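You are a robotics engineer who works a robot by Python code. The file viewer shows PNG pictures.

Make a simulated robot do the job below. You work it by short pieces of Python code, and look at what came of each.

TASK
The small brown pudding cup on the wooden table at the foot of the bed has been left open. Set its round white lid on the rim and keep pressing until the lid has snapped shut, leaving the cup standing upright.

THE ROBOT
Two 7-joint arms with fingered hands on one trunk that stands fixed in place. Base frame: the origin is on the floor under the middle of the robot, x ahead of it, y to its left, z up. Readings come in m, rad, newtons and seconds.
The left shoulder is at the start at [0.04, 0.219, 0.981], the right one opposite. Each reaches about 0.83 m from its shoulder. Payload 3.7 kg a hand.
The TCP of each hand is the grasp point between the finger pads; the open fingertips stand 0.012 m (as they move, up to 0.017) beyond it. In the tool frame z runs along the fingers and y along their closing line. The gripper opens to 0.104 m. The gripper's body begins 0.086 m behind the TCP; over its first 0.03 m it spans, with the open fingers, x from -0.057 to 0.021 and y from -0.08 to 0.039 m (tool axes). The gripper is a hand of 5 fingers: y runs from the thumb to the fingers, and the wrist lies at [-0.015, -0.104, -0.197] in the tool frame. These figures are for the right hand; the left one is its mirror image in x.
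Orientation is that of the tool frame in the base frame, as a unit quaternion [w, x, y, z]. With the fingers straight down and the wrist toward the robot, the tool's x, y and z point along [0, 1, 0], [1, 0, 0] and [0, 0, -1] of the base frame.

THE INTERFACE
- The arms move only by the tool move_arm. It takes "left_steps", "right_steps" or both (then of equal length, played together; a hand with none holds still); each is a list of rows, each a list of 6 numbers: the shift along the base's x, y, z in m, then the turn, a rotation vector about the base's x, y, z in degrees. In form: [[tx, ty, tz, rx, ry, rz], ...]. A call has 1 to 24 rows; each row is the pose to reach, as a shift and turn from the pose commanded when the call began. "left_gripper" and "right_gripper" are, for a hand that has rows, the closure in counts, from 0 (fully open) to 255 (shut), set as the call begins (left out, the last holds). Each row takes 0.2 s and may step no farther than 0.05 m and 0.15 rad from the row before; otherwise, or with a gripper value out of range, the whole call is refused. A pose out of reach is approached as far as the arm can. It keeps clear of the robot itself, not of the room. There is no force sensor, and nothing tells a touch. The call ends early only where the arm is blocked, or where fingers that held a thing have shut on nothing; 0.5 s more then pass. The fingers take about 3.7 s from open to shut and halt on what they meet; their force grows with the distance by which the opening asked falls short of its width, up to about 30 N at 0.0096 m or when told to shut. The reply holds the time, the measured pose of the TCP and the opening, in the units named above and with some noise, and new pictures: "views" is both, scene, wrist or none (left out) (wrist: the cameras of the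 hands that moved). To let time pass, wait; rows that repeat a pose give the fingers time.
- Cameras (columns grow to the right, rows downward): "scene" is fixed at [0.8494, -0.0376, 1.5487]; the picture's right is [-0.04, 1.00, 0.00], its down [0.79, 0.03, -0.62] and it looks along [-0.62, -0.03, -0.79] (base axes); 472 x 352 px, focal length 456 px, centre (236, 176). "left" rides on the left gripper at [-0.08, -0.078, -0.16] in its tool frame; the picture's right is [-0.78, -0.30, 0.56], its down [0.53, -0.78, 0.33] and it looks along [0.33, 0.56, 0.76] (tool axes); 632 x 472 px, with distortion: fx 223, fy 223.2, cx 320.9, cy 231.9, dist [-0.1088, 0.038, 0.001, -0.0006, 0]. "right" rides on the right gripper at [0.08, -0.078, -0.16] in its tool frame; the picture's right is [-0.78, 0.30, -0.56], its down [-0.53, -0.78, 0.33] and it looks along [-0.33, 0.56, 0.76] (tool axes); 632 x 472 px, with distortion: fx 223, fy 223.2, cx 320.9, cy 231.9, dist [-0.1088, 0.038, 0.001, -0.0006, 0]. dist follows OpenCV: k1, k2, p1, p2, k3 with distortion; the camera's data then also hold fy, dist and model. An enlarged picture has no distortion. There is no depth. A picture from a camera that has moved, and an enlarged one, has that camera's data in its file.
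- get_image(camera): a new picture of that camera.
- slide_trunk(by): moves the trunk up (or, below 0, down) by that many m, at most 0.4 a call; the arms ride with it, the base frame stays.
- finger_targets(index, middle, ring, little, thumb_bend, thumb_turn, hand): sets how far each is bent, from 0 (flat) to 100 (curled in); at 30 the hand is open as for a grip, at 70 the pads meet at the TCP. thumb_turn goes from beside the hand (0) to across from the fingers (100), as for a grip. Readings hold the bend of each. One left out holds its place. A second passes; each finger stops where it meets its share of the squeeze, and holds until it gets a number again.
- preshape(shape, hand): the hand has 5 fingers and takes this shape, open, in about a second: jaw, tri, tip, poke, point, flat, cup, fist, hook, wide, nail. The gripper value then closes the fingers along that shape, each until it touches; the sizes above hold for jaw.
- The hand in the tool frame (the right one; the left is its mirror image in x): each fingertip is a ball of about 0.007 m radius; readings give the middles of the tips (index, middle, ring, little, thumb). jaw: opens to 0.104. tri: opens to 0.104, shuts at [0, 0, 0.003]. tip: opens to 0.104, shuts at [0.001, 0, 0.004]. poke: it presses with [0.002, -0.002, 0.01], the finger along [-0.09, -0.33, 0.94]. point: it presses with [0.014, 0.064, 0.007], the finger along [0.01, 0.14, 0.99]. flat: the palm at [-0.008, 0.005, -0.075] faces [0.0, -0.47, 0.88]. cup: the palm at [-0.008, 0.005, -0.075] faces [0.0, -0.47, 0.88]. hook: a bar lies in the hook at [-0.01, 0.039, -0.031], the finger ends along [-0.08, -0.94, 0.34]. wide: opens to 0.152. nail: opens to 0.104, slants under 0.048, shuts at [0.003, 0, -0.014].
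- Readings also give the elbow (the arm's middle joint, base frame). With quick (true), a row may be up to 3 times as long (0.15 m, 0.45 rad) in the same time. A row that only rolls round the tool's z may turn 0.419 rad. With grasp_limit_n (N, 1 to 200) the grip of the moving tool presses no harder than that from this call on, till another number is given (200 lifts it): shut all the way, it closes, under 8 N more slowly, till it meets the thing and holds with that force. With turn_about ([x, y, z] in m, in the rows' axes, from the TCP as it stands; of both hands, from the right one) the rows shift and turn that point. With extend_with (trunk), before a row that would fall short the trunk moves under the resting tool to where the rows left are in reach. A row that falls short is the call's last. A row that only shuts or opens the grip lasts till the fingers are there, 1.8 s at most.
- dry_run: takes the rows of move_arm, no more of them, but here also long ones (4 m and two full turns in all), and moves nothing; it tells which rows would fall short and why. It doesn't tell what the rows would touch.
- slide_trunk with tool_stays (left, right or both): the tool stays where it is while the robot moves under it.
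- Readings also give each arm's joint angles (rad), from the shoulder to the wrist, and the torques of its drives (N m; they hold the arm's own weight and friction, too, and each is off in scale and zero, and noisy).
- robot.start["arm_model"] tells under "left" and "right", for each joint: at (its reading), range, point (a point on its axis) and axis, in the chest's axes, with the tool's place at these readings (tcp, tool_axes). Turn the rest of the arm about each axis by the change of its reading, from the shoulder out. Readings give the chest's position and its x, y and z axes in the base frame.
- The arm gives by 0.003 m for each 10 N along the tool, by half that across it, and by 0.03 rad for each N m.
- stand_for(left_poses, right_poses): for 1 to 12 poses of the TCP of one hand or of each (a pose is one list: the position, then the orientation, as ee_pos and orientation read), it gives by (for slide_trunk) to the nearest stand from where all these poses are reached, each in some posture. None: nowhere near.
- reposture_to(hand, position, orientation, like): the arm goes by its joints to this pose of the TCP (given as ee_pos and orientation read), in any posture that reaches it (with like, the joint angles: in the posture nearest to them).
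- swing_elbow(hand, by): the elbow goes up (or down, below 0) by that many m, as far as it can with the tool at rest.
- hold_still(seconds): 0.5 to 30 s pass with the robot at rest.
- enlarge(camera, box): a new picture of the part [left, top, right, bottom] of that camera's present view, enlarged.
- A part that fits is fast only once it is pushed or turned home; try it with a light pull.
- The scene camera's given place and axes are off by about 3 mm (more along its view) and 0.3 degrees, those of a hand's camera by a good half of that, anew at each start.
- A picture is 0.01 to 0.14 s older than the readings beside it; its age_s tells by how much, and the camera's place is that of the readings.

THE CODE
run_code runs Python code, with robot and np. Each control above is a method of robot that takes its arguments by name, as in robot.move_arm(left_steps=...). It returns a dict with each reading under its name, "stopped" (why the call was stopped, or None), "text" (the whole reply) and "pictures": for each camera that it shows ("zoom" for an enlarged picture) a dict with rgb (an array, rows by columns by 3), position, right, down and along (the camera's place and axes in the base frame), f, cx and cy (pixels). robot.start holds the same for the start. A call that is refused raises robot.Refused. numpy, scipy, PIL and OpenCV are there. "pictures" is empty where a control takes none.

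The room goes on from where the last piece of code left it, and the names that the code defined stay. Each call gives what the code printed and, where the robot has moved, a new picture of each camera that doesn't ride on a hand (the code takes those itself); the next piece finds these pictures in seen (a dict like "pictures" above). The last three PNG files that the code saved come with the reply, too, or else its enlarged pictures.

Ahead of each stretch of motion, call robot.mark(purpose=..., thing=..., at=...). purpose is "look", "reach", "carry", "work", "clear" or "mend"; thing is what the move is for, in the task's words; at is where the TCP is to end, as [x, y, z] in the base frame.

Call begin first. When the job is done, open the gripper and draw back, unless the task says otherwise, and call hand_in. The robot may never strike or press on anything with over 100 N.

Request:
begin()

```text
The code runs in /workdir/runs/start0.
clock: 0.0
left_ee_pos: [0.5764, 0.1684, 1.0403]
left_orientation: [-0.002, 0.707, 0.707, 0.0]
left_width: 0.1036
left_shape: jaw
left_bend: [30.0, 30.0, 30.0, 30.0, 30.0, 97.0]
left_fingertips: [[-0.0056, 0.057, 0.0031], [0.0107, 0.059, 0.0038], [0.0284, 0.0605, 0.0], [0.043, 0.0574, -0.0196], [0.0006, -0.0595, 0.0022]]
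left_joint angles: [1.593, 0.321, -0.6, 1.346, 0.742, -2.012, 0.525]
left_joint torques: [19.2, 1.99, 3.35, 2.31, -0.6, 0.86, -0.04]
left_elbow: [0.3459, 0.3083, 1.006]
right_ee_pos: [0.5088, -0.2892, 1.0415]
right_orientation: [-0.001, 0.707, 0.707, 0.0]
right_width: 0.1038
right_shape: jaw
right_bend: [30.0, 30.0, 30.0, 30.0, 30.0, 97.0]
right_fingertips: [[0.007, 0.058, 0.0026], [-0.0113, 0.059, 0.0041], [-0.0287, 0.0586, 0.0004], [-0.0425, 0.0571, -0.019], [-0.0003, -0.0596, 0.0025]]
right_joint angles: [1.593, 0.744, -0.639, 1.599, 1.091, -2.012, 0.531]
right_joint torques: [14.47, 0.06, 3.94, 0.47, -0.5, 0.66, 0.01]
right_elbow: [0.2813, -0.4238, 1.0025]
trunk travel left (down, up): [-0.218, 0.254]
chest position: [0.0022, -0.0004, 0.9805]
chest axes: [[1.0, -0.0002, -0.0021], [0.0002, 1.0, 0.0007], [0.0021, -0.0007, 1.0]]
at 0 s; pictures: scene
```

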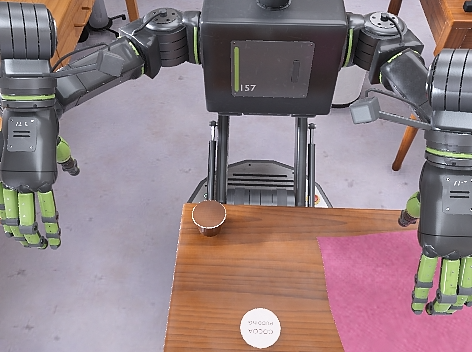

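```python
from PIL import Image
import cv2, json
def save(p,name,s=1):
    im=Image.fromarray(np.asarray(p['rgb']).astype('uint8'))
    if s!=1: im=im.resize((im.width*s,im.height*s),Image.LANCZOS)
    im.save(name)
print(robot.start.keys())
print(robot.start['arm_model'])
sc=robot.start['pictures']['scene']
print({k:v for k,v in sc.items() if k!='rgb'})
save(sc,'scene.png',2)
l0=robot.get_image(camera='left')['pictures']['left']; r0=robot.get_image(camera='right')['pictures']['right']
save(l0,'l0.png',2); save(r0,'r0.png',2)
print({k:v for k,v in l0.items() if k!='rgb'});print({k:v for k,v in r0.items() if k!='rgb'})
```

```text
dict_keys(['stopped', 'text', 'clock', 'left_ee_pos', 'left_orientation', 'left_width', 'left_shape', 'left_bend', 'left_fingertips', 'left_joint angles', 'left_joint torques', 'left_elbow', 'right_ee_pos', 'right_orientation', 'right_width', 'right_shape', 'right_bend', 'right_fingertips', 'right_joint angles', 'right_joint torques', 'right_elbow', 'trunk travel left (down, up)', 'chest position', 'chest axes', 'pictures', 'arm_model'])
{'left': {'at': [1.59279, 0.32044, -0.60004, 1.34635, 0.74107, -2.01306, 0.52465], 'range': [[-1.15192, 2.96706], [-0.40143, 2.56563], [-2.56563, 2.56563], [0.03491, 2.51327], [-2.86234, 2.86234], [-2.00713, 2.00713], [-3.00197, 3.00197]], 'point': [[0.0379, 0.1513, 0.0006], [0.0379, 0.2198, 0.0005], [0.1282, 0.2498, 0.0027], [0.3421, 0.309, 0.0243], [0.3941, 0.2752, 0.0973], [0.4668, 0.1852, 0.2594], [0.5, 0.1852, 0.2155]], 'axis': [[0.0, -1.0, 0.0007], [-0.0241, 0.0007, 0.9997], [-0.9488, -0.3149, -0.0227], [0.2734, -0.7837, -0.5577], [-0.3651, 0.4519, -0.814], [-0.399, -0.8659, -0.3017], [-0.604, 0.0005, 0.797]], 'slides': [False, False, False, False, False, False, False], 'tcp': [0.5718, 0.1701, 0.0624], 'tool_axes':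 [[-0.0003, 1.0, -0.0009], [1.0, 0.0003, 0.0027], [0.0027, -0.0009, -1.0]]}, 'right': {'at': [1.59401, 0.74368, -0.63931, 1.5982, 1.09048, -2.01219, 0.53023], 'range': [[-1.15192, 2.96706], [-0.40143, 2.56563], [-2.56563, 2.56563], [0.03491, 2.51327], [-2.86234, 2.86234], [-2.00713, 2.00713], [-3.00197, 3.00197]], 'point': [[0.0379, -0.1499, 0.0008], [0.0379, -0.2185, 0.0008], [0.108, -0.2829, 0.0026], [0.279, -0.4244, 0.0231], [0.3279, -0.3948, 0.1], [0.4003, -0.3036, 0.2615], [0.4335, -0.3036, 0.2177]], 'axis': [[0.0, -1.0, 0.0007], [0.0253, -0.0007, -0.9997], [0.7357, -0.677, 0.0191], [-0.5582, -0.5902, 0.5831], [0.3632, 0.458, 0.8114], [0.4035, -0.8622, 0.3061], [0.6041, -0.0001, -0.7969]], 'slides': [False, False, False, False, False, False, False], 'tcp': [0.5053, -0.2887, 0.0645], 'tool_axes': [[-0.0006, 1.0, -0.0006], [1.0, 0.0006, 0.0029], [0.0029, -0.0006, -1.0]]}}
{'position': array([ 0.8494, -0.0376,  1.5487]), 'right': array([-0.0422,  0.9991,  0.    ]), 'down': array([ 0.7853,  0.0331, -0.6183]), 'along': array([-0.6177, -0.0261, -0.786 ]), 'f': 456.0, 'cx': 236.0, 'cy': 176.0, 'age_s': 0.03}
{'position': array([0.4985, 0.0865, 1.2002]), 'right': array([-0.2985, -0.776 , -0.5557]), 'down': array([-0.7775,  0.5354, -0.3299]), 'along': array([ 0.5535,  0.3335, -0.7631]), 'f': 223.0, 'cx': 320.9, 'cy': 231.9, 'fy': 223.2, 'dist': array([-0.1088,  0.038 ,  0.001 , -0.0006,  0.    ]), 'model': 'radial', 'age_s': 0.049}
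{'position': array([ 0.4318, -0.2112,  1.2021]), 'right': array([ 0.2975, -0.7765,  0.5554]), 'down': array([-0.7763, -0.5354, -0.3327]), 'along': array([ 0.5557, -0.3322, -0.7621]), 'f': 223.0, 'cx': 320.9, 'cy': 231.9, 'fy': 223.2, 'dist': array([-0.1088,  0.038 ,  0.001 , -0.0006,  0.    ]), 'model': 'radial', 'age_s': 0.042}
at 0 s; pictures: scene.png, l0.png, r0.png
```

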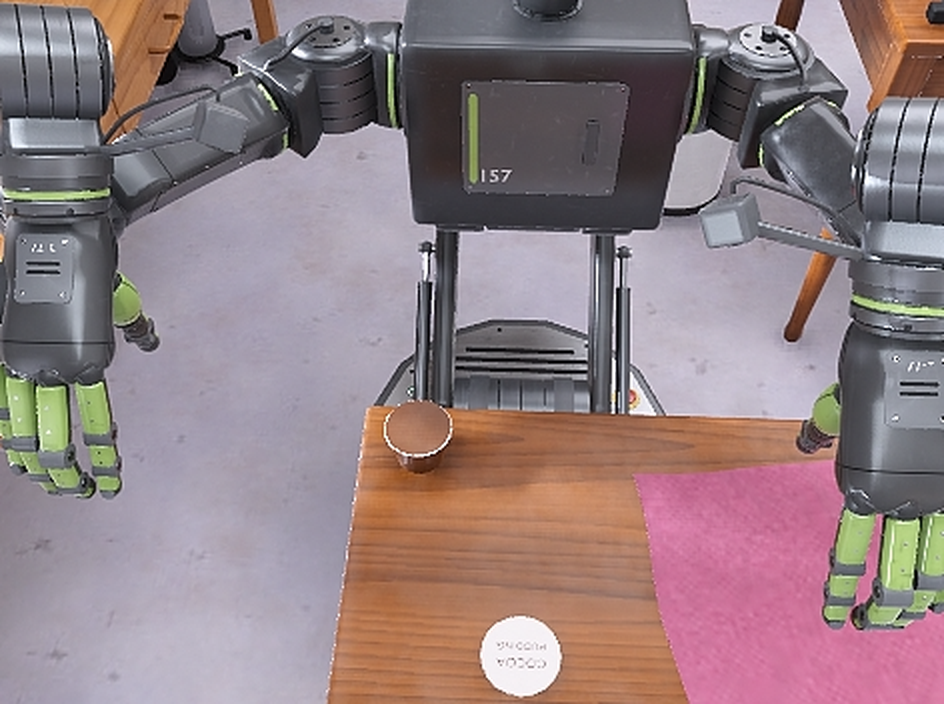

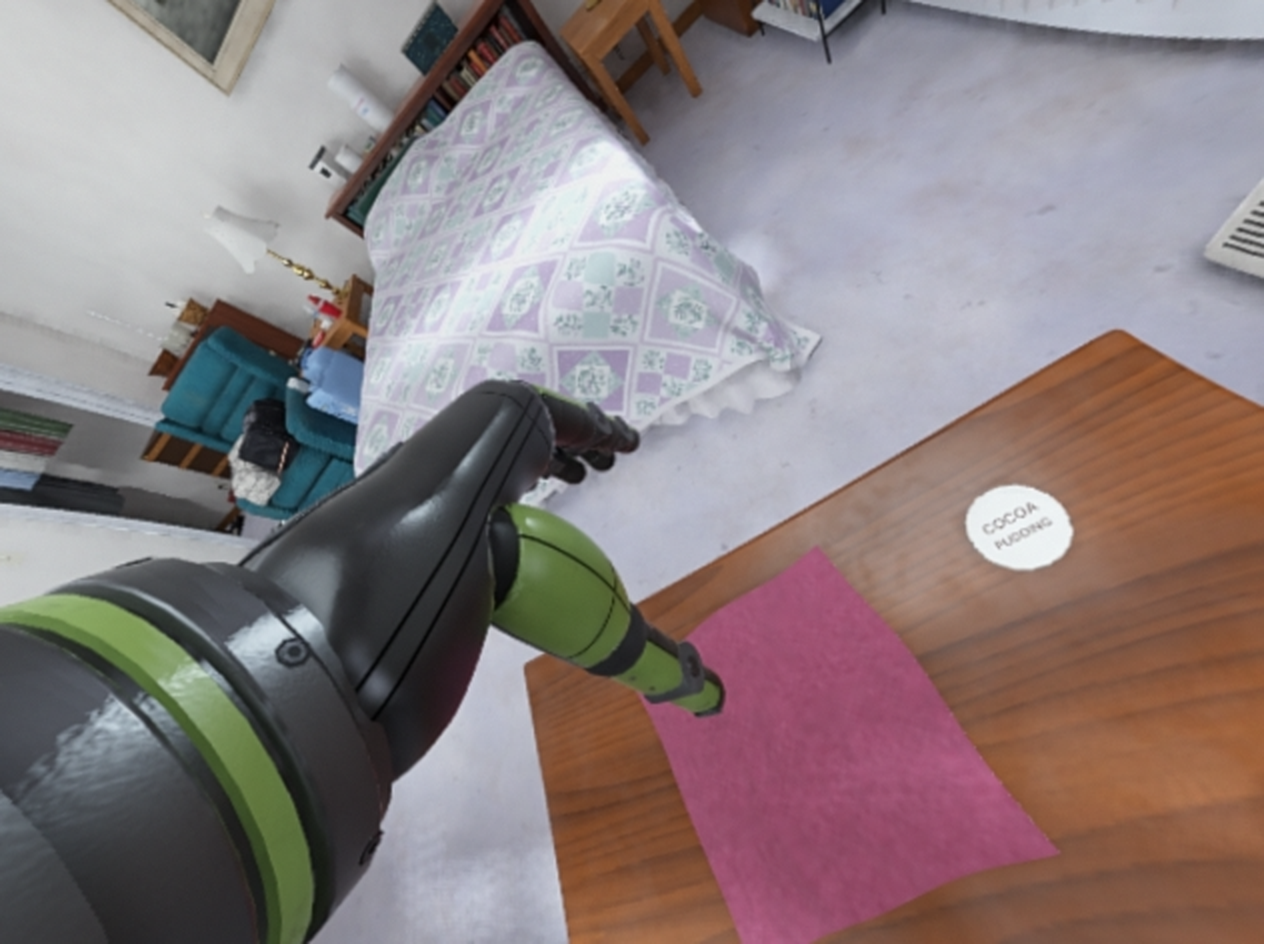

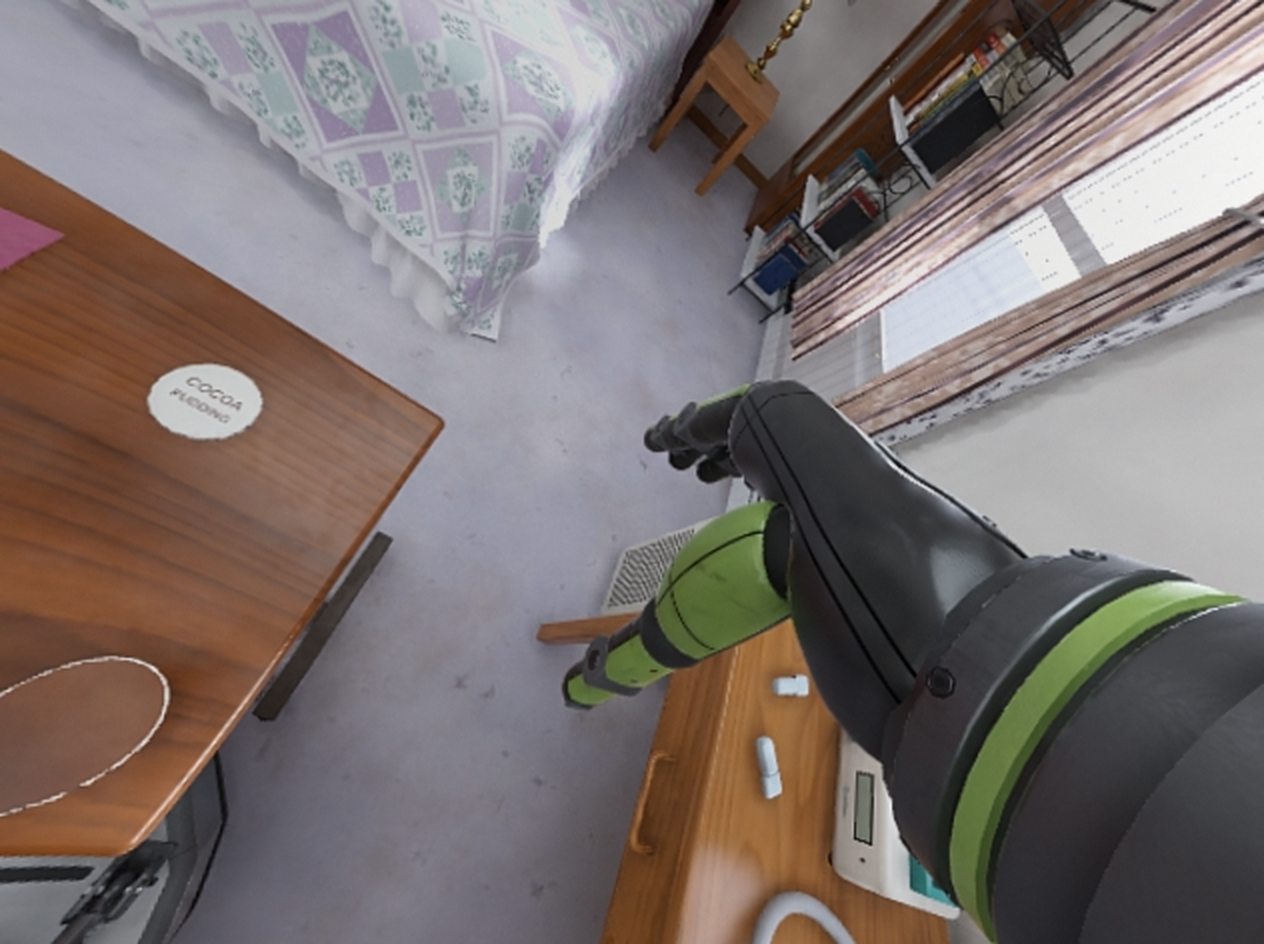

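```python
def zoom(cam,box):
    r=robot.enlarge(camera=cam,box=box); return r['pictures']['zoom']
def info(p): print({k:(v.shape if k=='rgb' else v) for k,v in p.items()})
zs_cup=zoom('scene',[175,187,245,247]); zs_lid=zoom('scene',[226,292,296,352])
zl_lid=zoom('left',[465,223,555,303]); zr_lid=zoom('right',[58,160,148,240])
for z in (zs_cup,zs_lid,zl_lid,zr_lid): info(z)
save(zs_cup,'a.png',2); save(zs_lid,'b.png',2); save(zr_lid,'c.png',2)
```

```text
{'position': array([ 0.8494, -0.0376,  1.5487]), 'right': array([-0.0422,  0.9991,  0.    ]), 'down': array([ 0.7853,  0.0331, -0.6183]), 'along': array([-0.6177, -0.0261, -0.786 ]), 'f': 2675.4, 'cx': 388.5, 'cy': -64.5, 'age_s': 0.03, 'rgb': (352, 472, 3)}
{'position': array([ 0.8494, -0.0376,  1.5487]), 'right': array([-0.0422,  0.9991,  0.    ]), 'down': array([ 0.7853,  0.0331, -0.6183]), 'along': array([-0.6177, -0.0261, -0.786 ]), 'f': 2675.4, 'cx': 89.3, 'cy': -680.5, 'age_s': 0.03, 'rgb': (352, 472, 3)}
{'position': array([0.4985, 0.0865, 1.2002]), 'right': array([-0.2985, -0.776 , -0.5557]), 'down': array([-0.7775,  0.5354, -0.3299]), 'along': array([ 0.5535,  0.3335, -0.7631]), 'f': 1215.6, 'cx': -787.5, 'cy': 54.1, 'age_s': 0.049, 'rgb': (472, 632, 3)}
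{'position': array([ 0.4318, -0.2112,  1.2021]), 'right': array([ 0.2975, -0.7765,  0.5554]), 'down': array([-0.7763, -0.5354, -0.3327]), 'along': array([ 0.5557, -0.3322, -0.7621]), 'f': 1218.8, 'cx': 1591.2, 'cy': 426.1, 'age_s': 0.042, 'rgb': (472, 632, 3)}
at 0 s; pictures: a.png, b.png, c.png
```

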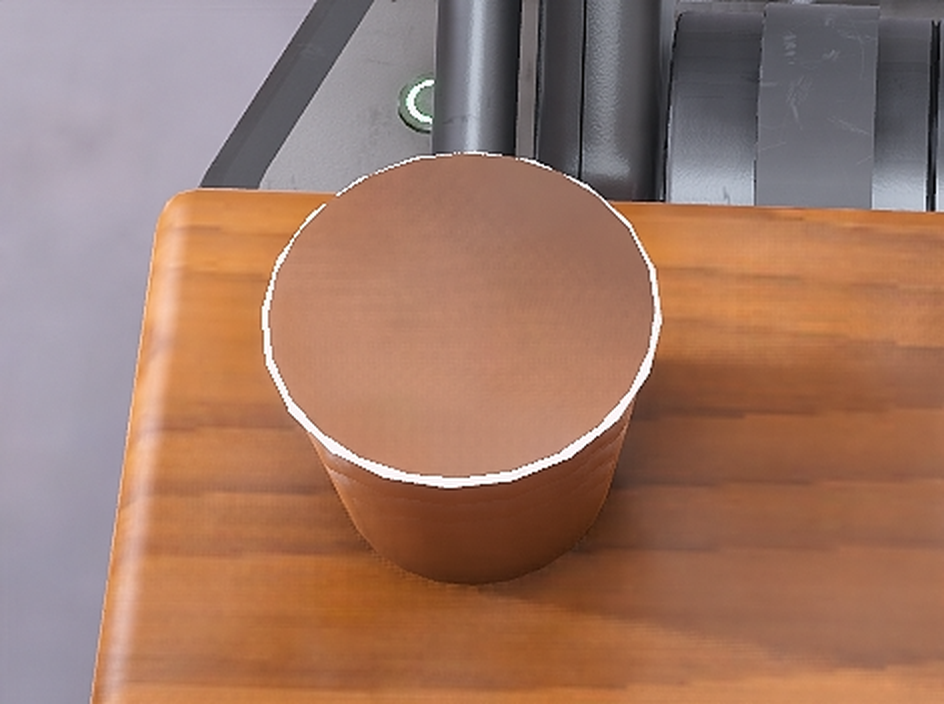

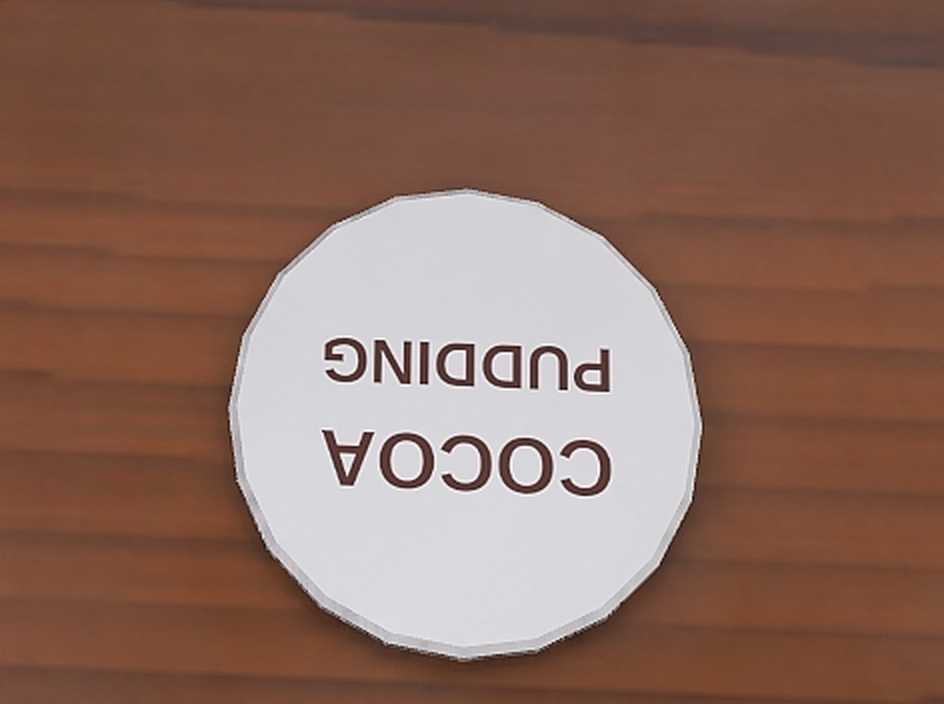

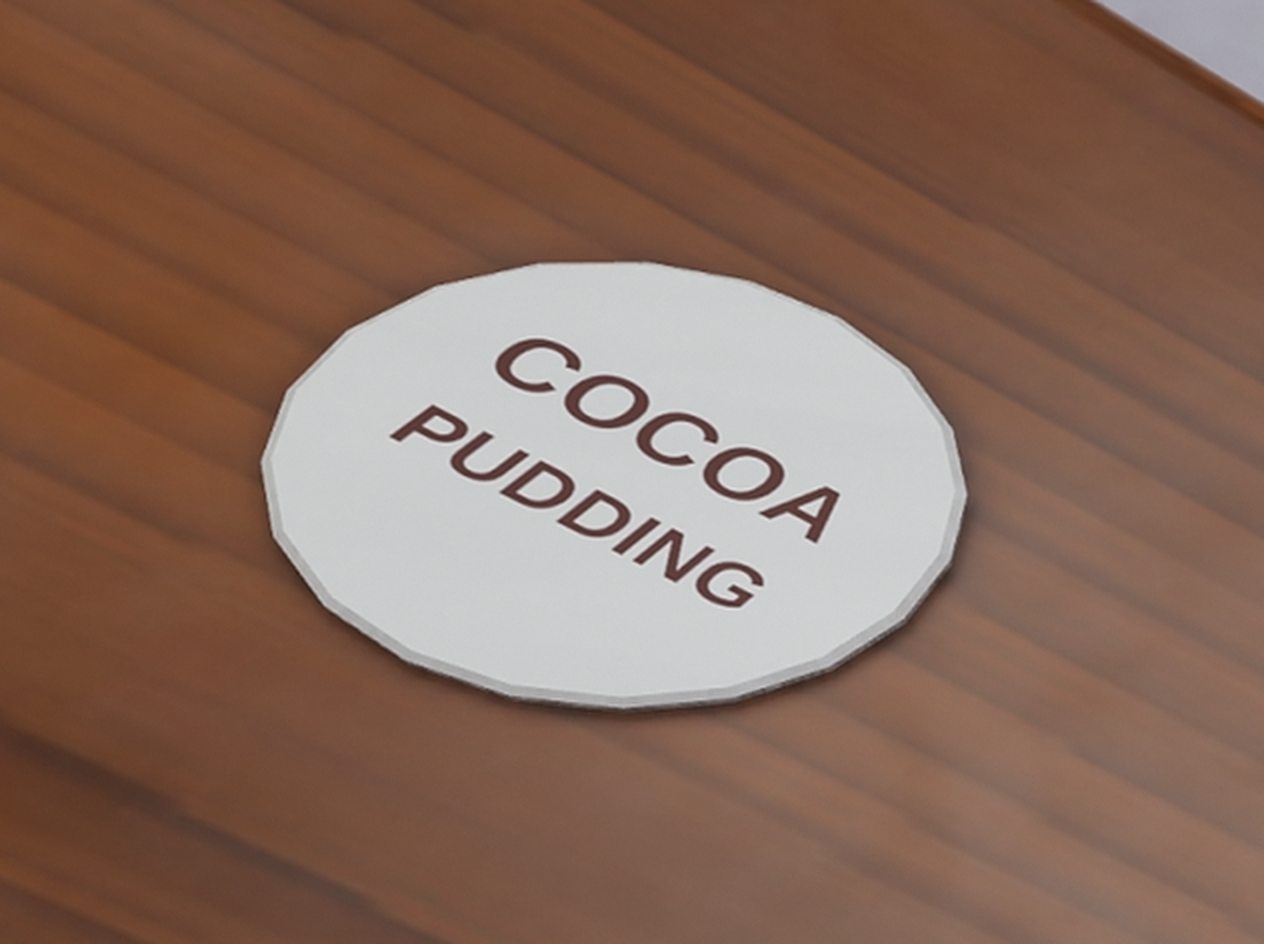

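```python
from scipy.optimize import least_squares
from scipy.spatial.transform import Rotation as Rot
def ray(p,u,v):
    u=np.asarray(u,float);v=np.asarray(v,float)
    if 'dist' in p and p['dist'] is not None:
        K=np.array([[p['f'],0,p['cx']],[0,p.get('fy',p['f']),p['cy']],[0,0,1.]])
        pts=cv2.undistortPointsIter(np.stack([u.ravel(),v.ravel()],-1).reshape(-1,1,2),K,np.array(p['dist']),None,None,(3,100,1e-9)).reshape(-1,2)
        x=pts[:,0].reshape(u.shape);y=pts[:,1].reshape(u.shape)
    else:
        x=(u-p['cx'])/p['f'];y=(v-p['cy'])/p['f']
    d=x[...,None]*p['right']+y[...,None]*p['down']+p['along']
    return d/np.linalg.norm(d,axis=-1,keepdims=True)
def onz(p,u,v,z):
    d=ray(p,u,v); t=(z-p['position'][2])/d[...,2]
    return p['position']+t[...,None]*d
def proj(p,P):
    P=np.asarray(P,float)-p['position']
    x=P@p['right']/(P@p['along']);y=P@p['down']/(P@p['along'])
    if 'dist' in p and p['dist'] is not None:
        k1,k2,p1,p2,k3=p['dist'];r2=x*x+y*y;g=1+k1*r2+k2*r2*r2+k3*r2**3
        x,y=x*g+2*p1*x*y+p2*(r2+2*x*x),y*g+p1*(r2+2*y*y)+2*p2*x*y
    return np.stack([x*p['f']+p['cx'],y*p.get('fy',p['f'])+p['cy']],-1)
def tri(obs):
    A=np.zeros((3,3));b=np.zeros(3);L=[]
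    for p,u,v in obs:
        d=ray(p,u,v);M=np.eye(3)-np.outer(d,d);A+=M;b+=M@p['position'];L.append((M,p['position']))
    X=np.linalg.solve(A,b)
    return X,[round(float(np.linalg.norm(M@(X-o))),4) for M,o in L]
def white_contour(p,thr=150):
    im=np.asarray(p['rgb']).astype(int)
    m=((im.min(2)>thr)).astype('uint8')
    cs,_=cv2.findContours(m,cv2.RETR_EXTERNAL,cv2.CHAIN_APPROX_NONE)
    c=max(cs,key=cv2.contourArea)[:,0,:].astype(float)
    return c
def fitc(P):
    A=np.c_[2*P[:,0],2*P[:,1],np.ones(len(P))];b=(P[:,:2]**2).sum(1)
    s=np.linalg.lstsq(A,b,rcond=None)[0];r=np.sqrt(s[2]+s[0]**2+s[1]**2)
    return s[0],s[1],r,np.std(np.hypot(P[:,0]-s[0],P[:,1]-s[1]))
cs=[white_contour(p) for p in (zs_lid,zl_lid,zr_lid)]
for z in (0.76,0.78,0.79,0.80,0.81,0.82,0.84):
    print(z,[np.round(fitc(onz(p,c[:,0]+.5,c[:,1]+.5,z)),4) for p,c in zip((zs_lid,zl_lid,zr_lid),cs)])
zr_cup=zoom('right',[0,315,120,435]); info(zr_cup)
save(zr_cup,'a.png',2); save(zl_lid,'b.png',2)
```

```text
0.76 [array([ 5.639e-01, -7.000e-03,  3.470e-02,  2.000e-04]), array([ 5.556e-01, -8.700e-03,  3.450e-02,  2.000e-04]), array([ 5.562e-01, -1.920e-02,  3.420e-02,  2.000e-04])]
0.78 [array([ 5.711e-01, -7.800e-03,  3.390e-02,  2.000e-04]), array([ 5.53e-01, -4.40e-03,  3.29e-02,  1.00e-04]), array([ 5.506e-01, -2.790e-02,  3.260e-02,  2.000e-04])]
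0.79 [array([ 5.747e-01, -8.200e-03,  3.340e-02,  2.000e-04]), array([ 5.517e-01, -2.200e-03,  3.210e-02,  1.000e-04]), array([ 5.478e-01, -3.220e-02,  3.180e-02,  1.000e-04])]
0.8 [array([ 5.784e-01, -8.600e-03,  3.300e-02,  2.000e-04]), array([ 5.504e-01, -1.000e-04,  3.130e-02,  1.000e-04]), array([ 5.45e-01, -3.65e-02,  3.11e-02,  1.00e-04])]
0.81 [array([ 5.82e-01, -9.00e-03,  3.25e-02,  2.00e-04]), array([5.491e-01, 2.100e-03, 3.060e-02, 1.000e-04]), array([ 5.421e-01, -4.090e-02,  3.030e-02,  1.000e-04])]
0.82 [array([ 5.856e-01, -9.400e-03,  3.210e-02,  2.000e-04]), array([5.478e-01, 4.300e-03, 2.980e-02, 1.000e-04]), array([ 5.393e-01, -4.520e-02,  2.950e-02,  1.000e-04])]
0.84 [array([ 5.928e-01, -1.010e-02,  3.120e-02,  2.000e-04]), array([5.452e-01, 8.600e-03, 2.820e-02, 1.000e-04]), array([ 5.337e-01, -5.390e-02,  2.800e-02,  1.000e-04])]
{'position': array([ 0.4318, -0.2112,  1.2021]), 'right': array([ 0.2975, -0.7765,  0.5554]), 'down': array([-0.7763, -0.5354, -0.3327]), 'along': array([ 0.5557, -0.3322, -0.7621]), 'f': 804.0, 'cx': 1305.6, 'cy': -310.1, 'age_s': 0.042, 'rgb': (472, 632, 3)}
at 0 s; pictures: a.png, b.png
```

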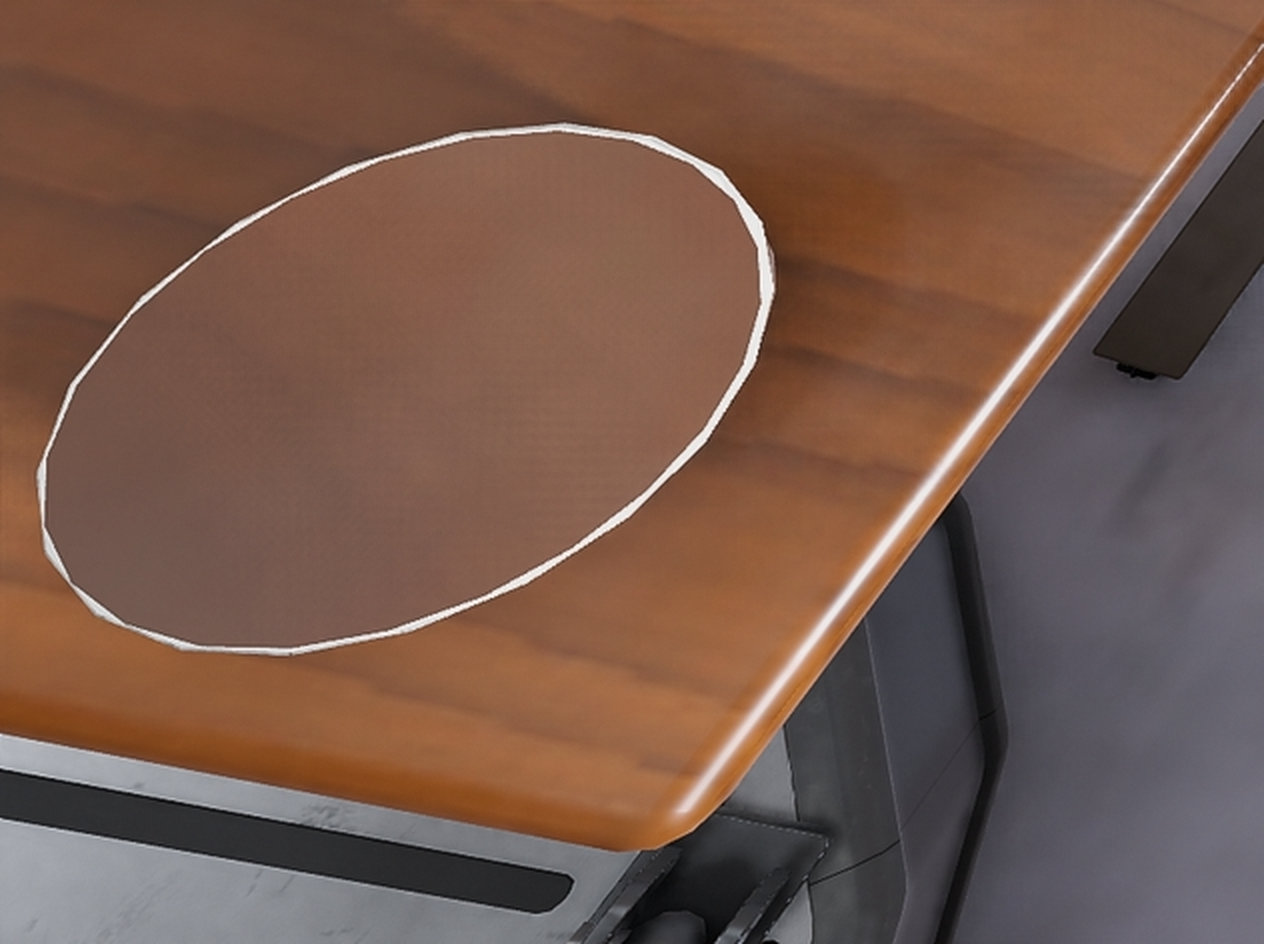

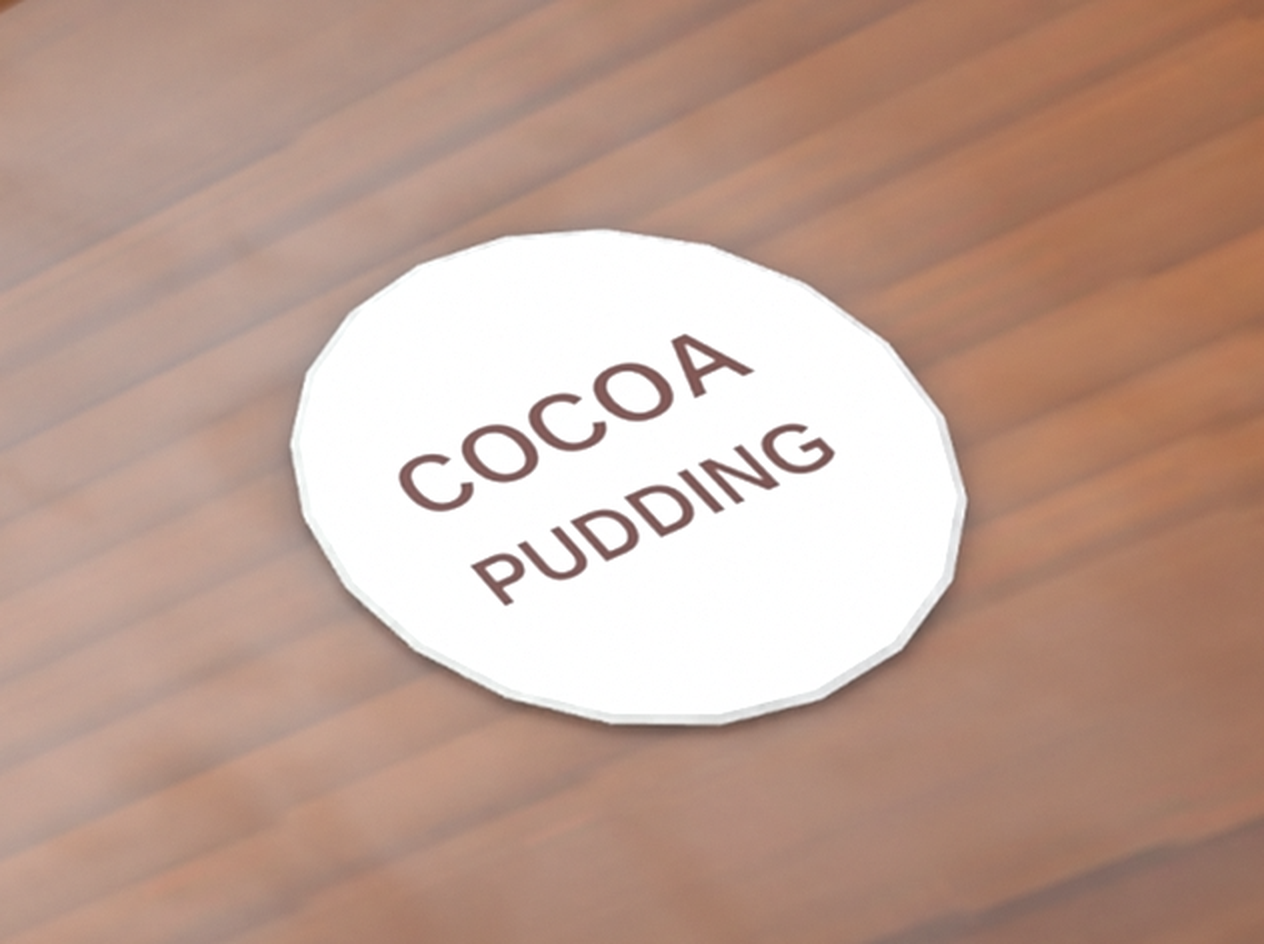

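```python
np.set_printoptions(suppress=True,precision=4,linewidth=160)
for z in (0.735,0.74,0.744,0.748):
    print(z,[np.round(fitc(onz(p,c[:,0]+.5,c[:,1]+.5,z)),4) for p,c in zip((zs_lid,zl_lid,zr_lid),cs)])
def rim_pts(p,guess,thr=190,tol=6):
    im=np.asarray(p['rgb']).astype(int)
    m=im.min(2)>thr
    e=cv2.fitEllipse(np.array(guess,np.float32))
    band=np.zeros(m.shape,'uint8');cv2.ellipse(band,e,1,2*tol)
    v,u=np.nonzero(m&(band>0));return np.c_[u,v].astype(float)
g1=np.array([[265,320],[470,152],[659,320],[455,484],[330,200],[600,195],[600,433],[320,433]])/2
g2=np.array([[40,480],[135,305],[380,158],[560,128],[720,175],[768,290],[710,435],[410,627],[190,648]])/2
rp=[rim_pts(zs_cup,g1,tol=4),rim_pts(zr_cup,g2)]
for z in (0.78,0.79,0.795,0.80,0.805,0.81):
    print(z,[np.round(fitc(onz(p,c[:,0]+.5,c[:,1]+.5,z)),4) for p,c in zip((zs_cup,zr_cup),rp)])
# base of cup
b=np.array([[355,535],[380,556],[420,576],[470,583],[520,576],[565,553],[595,522]])/2
for z in (0.735,0.74,0.745): print(z,fitc(onz(zs_cup,b[:,0],b[:,1],z)))
print('table corner',onz(zs_cup,[85,400,50],[95,104,340],0.738))
print(proj(l0,[0.31,-0.11,0.8]))
print('cloth',tri([(l0,1058/2,853/2),(sc,634/2,475/2)]),tri([(l0,817/2,546/2),(r0,65/2,235/2)]))
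```

```text
0.735 [array([ 0.5548, -0.0061,  0.0358,  0.0002]), array([ 0.5588, -0.0141,  0.0364,  0.0002]), array([ 0.5632, -0.0083,  0.0361,  0.0002])]
0.74 [array([ 0.5566, -0.0063,  0.0356,  0.0002]), array([ 0.5582, -0.013 ,  0.036 ,  0.0002]), array([ 0.5618, -0.0105,  0.0357,  0.0002])]
0.744 [array([ 0.5581, -0.0064,  0.0355,  0.0002]), array([ 0.5576, -0.0122,  0.0357,  0.0002]), array([ 0.5607, -0.0122,  0.0354,  0.0002])]
0.748 [array([ 0.5595, -0.0066,  0.0353,  0.0002]), array([ 0.5571, -0.0113,  0.0354,  0.0002]), array([ 0.5596, -0.014 ,  0.0351,  0.0002])]
0.78 [array([ 0.3443, -0.1131,  0.0336,  0.0004]), array([ 0.3515, -0.116 ,  0.034 ,  0.0003])]
0.79 [array([ 0.3508, -0.1122,  0.0332,  0.0004]), array([ 0.3534, -0.1183,  0.0332,  0.0003])]
0.795 [array([ 0.3541, -0.1117,  0.033 ,  0.0004]), array([ 0.3544, -0.1194,  0.0328,  0.0003])]
0.8 [array([ 0.3574, -0.1112,  0.0328,  0.0004]), array([ 0.3553, -0.1205,  0.0324,  0.0003])]
0.805 [array([ 0.3607, -0.1107,  0.0325,  0.0004]), array([ 0.3563, -0.1217,  0.032 ,  0.0003])]
0.81 [array([ 0.364 , -0.1102,  0.0323,  0.0004]), array([ 0.3572, -0.1228,  0.0316,  0.0003])]
0.735 (np.float64(0.34519224289638456), np.float64(-0.11300916877067453), np.float64(0.0256434916343468), np.float64(9.538864154336844e-05))
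0.74 (np.float64(0.3482904839993924), np.float64(-0.1125457967123566), np.float64(0.025485918255744918), np.float64(9.480250020414811e-05))
0.745 (np.float64(0.3513887251024027), np.float64(-0.1120824246540377), np.float64(0.025328344877133774), np.float64(9.421635886495359e-05))
table corner [[ 0.2917 -0.173   0.738 ]
 [ 0.2908 -0.057   0.738 ]
 [ 0.3944 -0.1736  0.738 ]]
[3846.8024 1654.3275]
cloth (array([0.3671, 0.1043, 0.7435]), [0.0027, 0.0027]) (array([0.6262, 0.1399, 0.742 ]), [0.0017, 0.0017])
at 0 s; pictures: none, as the robot has not moved
```

```python
def ortho(p,cx,cy,z,half=0.06,res=0.0003):
    g=np.arange(-half,half,res);X,Y=np.meshgrid(cx+g,cy+g,indexing='ij')
    uv=proj(p,np.stack([X,Y,np.full_like(X,z)],-1))-0.5
    im=np.asarray(p['rgb']).astype(np.float32)
    o=cv2.remap(im,uv[...,0].astype('f4'),uv[...,1].astype('f4'),cv2.INTER_CUBIC,borderValue=0)
    ok=(uv[...,0]>2)&(uv[...,0]<im.shape[1]-3)&(uv[...,1]>2)&(uv[...,1]<im.shape[0]-3)
    return o,ok,X,Y
zl2=zoom('left',[440,195,600,330]); zr2=zoom('right',[20,130,190,270])
oa,_,_,_=ortho(zl2,0.559,-0.012,0.741,0.1);ob,_,_,_=ortho(zr2,0.559,-0.012,0.741,0.1)
Image.fromarray(np.clip(np.hstack([oa,ob]),0,255).astype('uint8')).save('a.png')
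z1=zoom('right',[95,195,140,228]); save(z1,'b.png',2); info(z1)
def Rdown(yaw):
    return Rot.from_euler('z',yaw,degrees=True)*Rot.from_matrix(np.array([[0,1,0],[1,0,0],[0,0,-1.]]).T)
def q(R):
    x,y,z,w=R.as_quat();return [w,x,y,z]
def Rq(qq): return Rot.from_quat([qq[1],qq[2],qq[3],qq[0]])
for yaw in (0,-30,-45,-60,-90):
    p0=np.array(robot.start['left_ee_pos'])
    rows=[list(np.array(P)-p0)+[0,0,yaw] for P in ([0.559,-0.012,0.85],[0.559,-0.012,0.757],[0.5,-0.04,0.85],[0.353,-0.118,0.85],[0.353,-0.118,0.79])]
    print('L',yaw,robot.dry_run(left_steps=rows)['text'])
for yaw in (0,30,60,90):
    p0=np.array(robot.start['right_ee_pos'])
    rows=[list(np.array(P)-p0)+[0,0,yaw] for P in ([0.559,-0.012,0.85],[0.559,-0.012,0.757],[0.5,-0.04,0.85],[0.353,-0.118,0.85],[0.353,-0.118,0.79])]
    print('R',yaw,robot.dry_run(right_steps=rows)['text'])
```

```text
{'position': array([ 0.4318, -0.2112,  1.2021]), 'right': array([ 0.2975, -0.7765,  0.5554]), 'down': array([-0.7763, -0.5354, -0.3327]), 'along': array([ 0.5557, -0.3322, -0.7621]), 'f': 2490.3, 'cx': 2751.3, 'cy': 484.4, 'age_s': 0.042, 'rgb': (472, 632, 3)}
L 0 every row is in reach
left fingertips at the last pose, as now bent (base frame): [[0.41, -0.123, 0.788], [0.411, -0.106, 0.787], [0.412, -0.089, 0.791], [0.409, -0.074, 0.81], [0.293, -0.117, 0.789]]
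L -30 every row is in reach
left fingertips at the last pose, as now bent (base frame): [[0.399, -0.151, 0.788], [0.408, -0.137, 0.787], [0.418, -0.123, 0.791], [0.422, -0.108, 0.81], [0.3, -0.088, 0.789]]
L -45 every row is in reach
left fingertips at the last pose, as now bent (base frame): [[0.388, -0.162, 0.788], [0.401, -0.151, 0.787], [0.414, -0.14, 0.791], [0.422, -0.127, 0.81], [0.31, -0.075, 0.789]]
L -60 every row is in reach
left fingertips at the last pose, as now bent (base frame): [[0.375, -0.17, 0.788], [0.391, -0.163, 0.787], [0.406, -0.155, 0.791], [0.417, -0.145, 0.81], [0.322, -0.066, 0.789]]
L -90 every row is in reach
left fingertips at the last pose, as now bent (base frame): [[0.346, -0.175, 0.788], [0.363, -0.176, 0.787], [0.38, -0.177, 0.791], [0.395, -0.174, 0.81], [0.352, -0.058, 0.789]]
R 0 every row is in reach
right fingertips at the last pose, as now bent (base frame): [[0.411, -0.112, 0.789], [0.412, -0.129, 0.788], [0.412, -0.146, 0.792], [0.41, -0.161, 0.811], [0.294, -0.118, 0.79]]
R 30 every row is in reach
right fingertips at the last pose, as now bent (base frame): [[0.4, -0.084, 0.789], [0.409, -0.098, 0.788], [0.418, -0.113, 0.792], [0.424, -0.127, 0.811], [0.302, -0.148, 0.79]]
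R 60 every row is in reach
right fingertips at the last pose, as now bent (base frame): [[0.376, -0.065, 0.789], [0.392, -0.073, 0.788], [0.406, -0.081, 0.792], [0.418, -0.09, 0.811], [0.323, -0.169, 0.79]]
R 90 every row is in reach
right fingertips at the last pose, as now bent (base frame): [[0.347, -0.06, 0.789], [0.364, -0.059, 0.788], [0.381, -0.059, 0.792], [0.396, -0.061, 0.811], [0.353, -0.177, 0.79]]
at 0 s; pictures: scene, a.png, b.png
```

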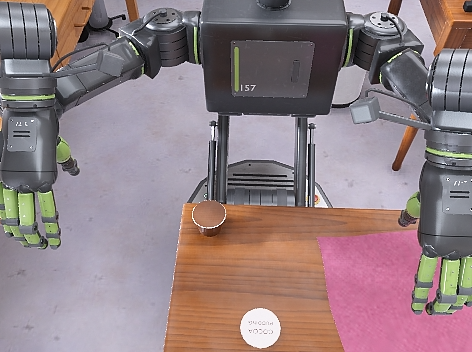

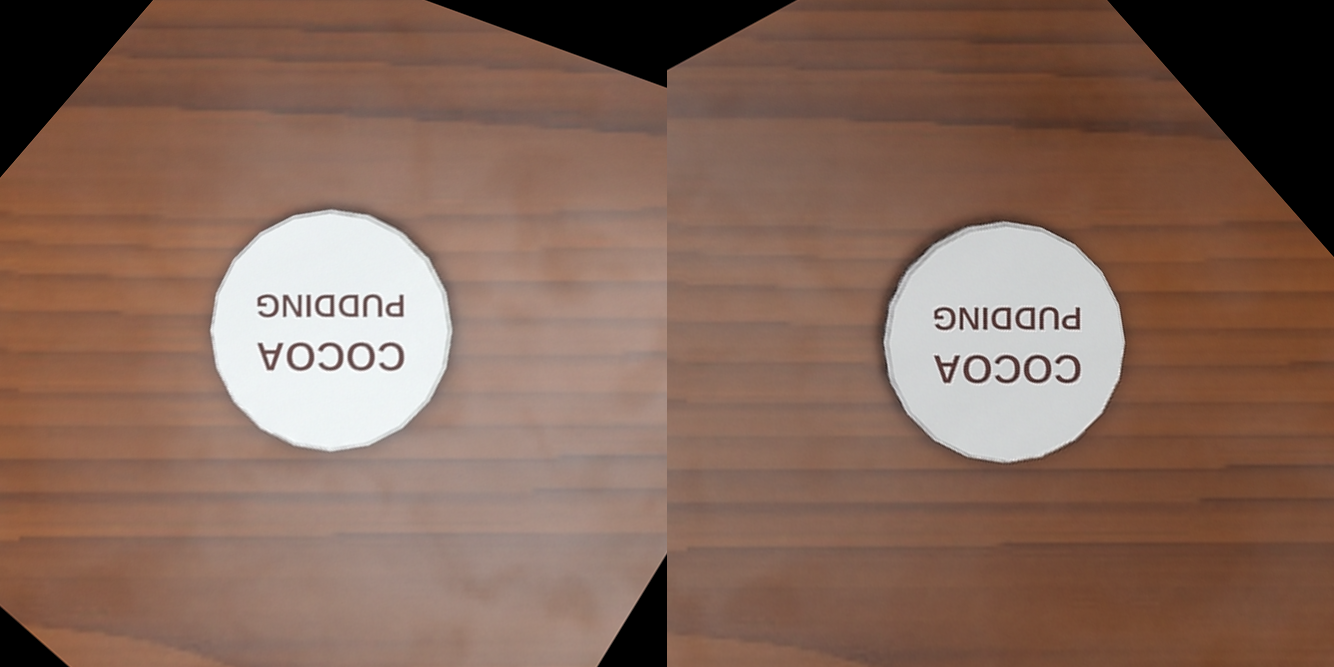

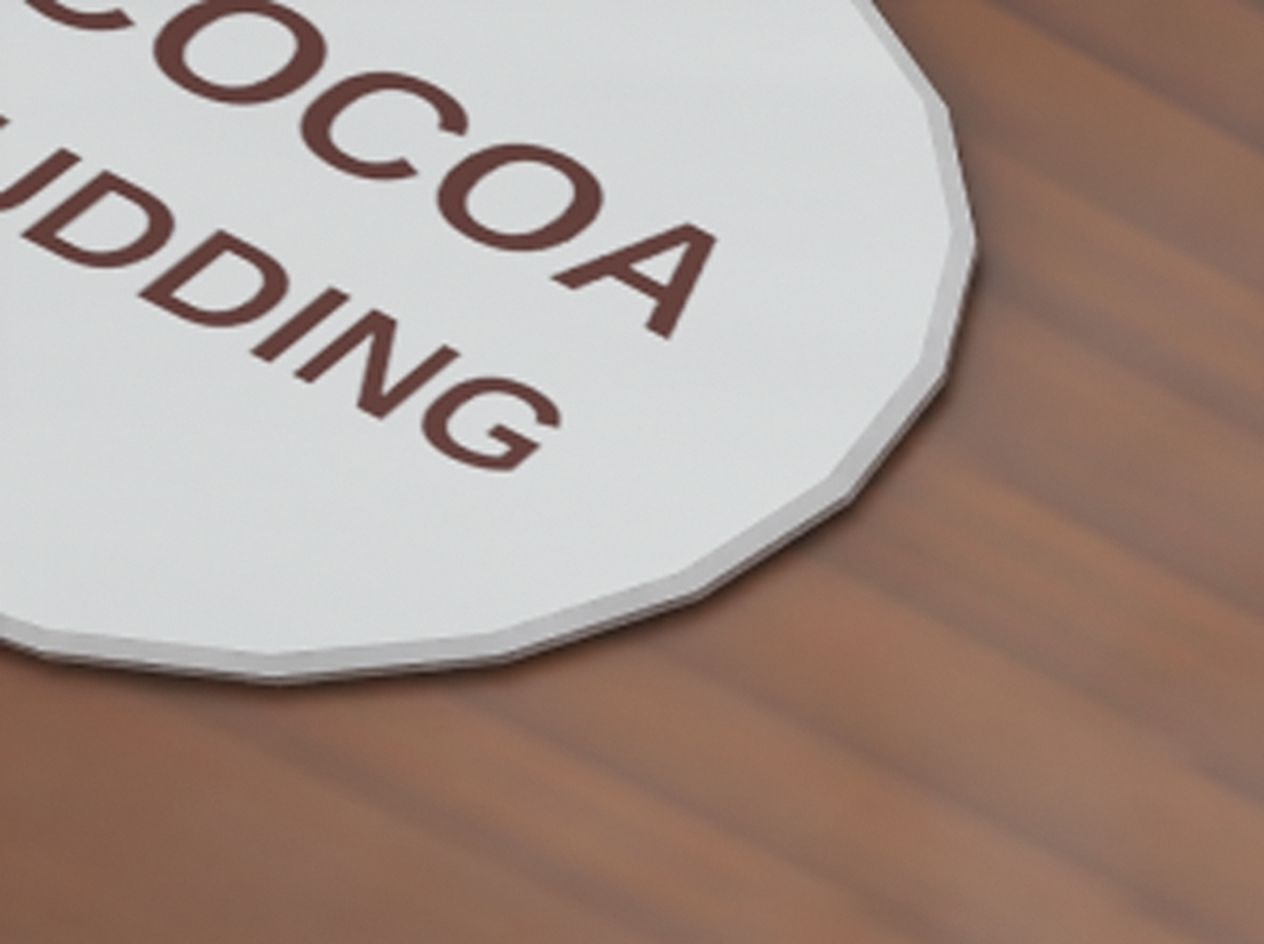

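```python
from scipy import ndimage as ndi
def hp(o,s1=1.0,s2=8):
    g=np.log(o.mean(2).clip(1));return ndi.gaussian_filter(g,s1)-ndi.gaussian_filter(g,s2)
def shift_between(pa,pb,cx,cy,z,maskf,half=0.065,res=0.0003):
    oa,ka,X,Y=ortho(pa,cx,cy,z,half,res);ob,kb,_,_=ortho(pb,cx,cy,z,half,res)
    A=hp(oa);B=hp(ob);m=maskf(np.hypot(X-cx,Y-cy))&ndi.binary_erosion(ka&kb,iterations=30)
    I,J=np.nonzero(m);a=A[m];a=(a-a.mean())/a.std()
    def f(s):
        b=ndi.map_coordinates(B,[I+s[0],J+s[1]],order=1);return -np.mean(a*(b-b.mean())/b.std())
    best=min(((f((i,j)),i,j) for i in range(-24,25,2) for j in range(-28,29,2)))
    from scipy.optimize import minimize
    r=minimize(f,best[1:],method='Nelder-Mead',options=dict(initial_simplex=np.array(best[1:])+np.array([[0,0],[1,0],[0,1.]])))
    return r.x*res,-r.fun,len(I)
zs2=zoom('scene',[206,270,316,352])
for n,(pa,pb) in dict(lr=(zl2,zr2),sr=(zs2,zr2),sl=(zs2,zl2)).items():
    print(n,'lid',shift_between(pa,pb,0.559,-0.011,0.742,lambda r:r<0.024,0.09),'wood',shift_between(pa,pb,0.559,-0.011,0.742,lambda r:(r>0.05)&(r<0.085),0.09))
```

```text
lr lid (array([0.0036, 0.0022]), np.float64(0.9951014518737793), 20077) wood (array([ 0.003 , -0.0007]), np.float64(0.8175666928291321), 157648)
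sr lid (array([ 0.005 , -0.0044]), np.float64(0.9902616143226624), 20077) wood (array([ 0.0022, -0.0062]), np.float64(0.90547776222229), 101960)
sl lid (array([ 0.0014, -0.0067]), np.float64(0.9801743626594543), 20077) wood (array([-0.0009, -0.0056]), np.float64(0.9257305860519409), 103110)
at 0 s; pictures: 022_zoom.png
```

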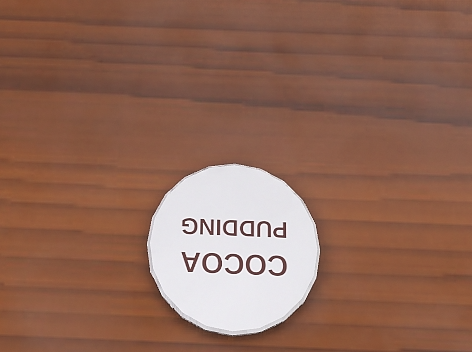

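```python
cmd={'p':np.array(robot.start['left_ee_pos']),'R':Rdown(0)}
log=[]
def show(r):
    R=Rq(r['left_orientation']);p=np.array(r['left_ee_pos'])
    print('t',r['clock'],'stopped',r['stopped'],'pos',p,'cmd',cmd['p'],'rot err',(R*cmd['R'].inv()).as_rotvec(degrees=True),'w',r['left_width'],'bend',r['left_bend'])
    print(' tips tool',r['left_fingertips']);print(' tips base',(p+R.apply(np.array(r['left_fingertips']))).round(4).tolist())
    print(' q',r['left_joint angles'],'tau',r['left_joint torques'],'chest',r['chest position'])
def play(poses,**kw):
    rows=[[float(x) for x in list(p-cmd['p'])+list((R*cmd['R'].inv()).as_rotvec(degrees=True))] for p,R in poses]
    r=robot.move_arm(left_steps=rows,**kw)
    cmd['p'],cmd['R']=np.array(poses[-1][0]),poses[-1][1]
    log.append((dict(cmd),r));show(r);return r
def ease(n): 
    t=np.arange(1,n+1)/n;return t*t*(3-2*t)
def bez(pts,R1,n):
    P=[cmd['p']]+[np.array(x,float) for x in pts];rv=(R1*cmd['R'].inv()).as_rotvec();out=[]
    for s in ease(n):
        Q=P
        while len(Q)>1: Q=[(1-s)*a+s*b for a,b in zip(Q[:-1],Q[1:])]
        out.append((Q[0],Rot.from_rotvec(rv*s)*cmd['R']))
    return out
YAW=-50
Rg=Rdown(YAW)
lid=np.array([0.5585,-0.012,0.7454])
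tgt=lid-Rg.apply([0.0012,0,0]);tgt[2]=0.785
robot.mark(purpose='reach',thing='round white lid',at=[float(tgt[0]),float(tgt[1]),0.756])
r=robot.preshape(shape='tri',hand='left');show(r)
r=play(bez([[tgt[0],tgt[1]+0.01,0.90],tgt],Rg,14),left_gripper=40,views='wrist')
l1=r['pictures']['left'];save(l1,'a.png',2)
uv=proj(l1,lid);print(uv)
zl3=zoom('left',[int(uv[0]-70),int(uv[1]-65),int(uv[0]+70),int(uv[1]+65)]);save(zl3,'b.png',2)
```

```text
t 0.9 stopped None pos [0.5763 0.1689 1.0404] cmd [0.5764 0.1684 1.0403] rot err [0.3242 0.1621 0.    ] w 0.1021 bend [31.0, 30.0, 92.0, 92.0, 30.0, 97.0]
 tips tool [[-0.0093, 0.0581, 0.0031], [0.0093, 0.0587, 0.0033], [0.0251, -0.0075, -0.0499], [0.0375, -0.0088, -0.0566], [0.0006, -0.0595, 0.0022]]
 tips base [[0.6344, 0.1596, 1.0371], [0.635, 0.1782, 1.037], [0.5689, 0.1937, 1.0905], [0.5677, 0.2061, 1.0972], [0.5168, 0.1695, 1.0384]]
 q [1.593, 0.321, -0.6, 1.346, 0.742, -2.014, 0.524] tau [20.0, 1.29, 2.82, 2.18, -0.52, 0.95, 0.07] chest [0.0021, -0.0004, 0.9805]
t 4.8 stopped None pos [ 0.556  -0.0117  0.786 ] cmd [ 0.5576 -0.0128  0.785 ] rot err [0.1762 0.1861 0.2403] w 0.0865 bend [36.0, 37.0, 95.0, 96.0, 37.0, 98.0]
 tips tool [[-0.0086, 0.0511, 0.0046], [0.0085, 0.0505, 0.0038], [0.0249, -0.0067, -0.0554], [0.0372, -0.0095, -0.0616], [0.0001, -0.0528, 0.0027]]
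 tips base [[0.5824, -0.0562, 0.7812], [0.5951, -0.0447, 0.782], [0.5709, 0.0093, 0.8414], [0.5785, 0.0194, 0.8476], [0.522, 0.0287, 0.7835]]
 q [1.183, 0.286, -0.965, 1.473, 1.049, -1.344, 0.098] tau [19.5, 1.95, 5.14, 3.73, -0.12, 0.9, 0.08] chest [0.0021, -0.0008, 0.981]
[344.9732 279.7442]
at 5 s; pictures: scene, a.png, b.png
```

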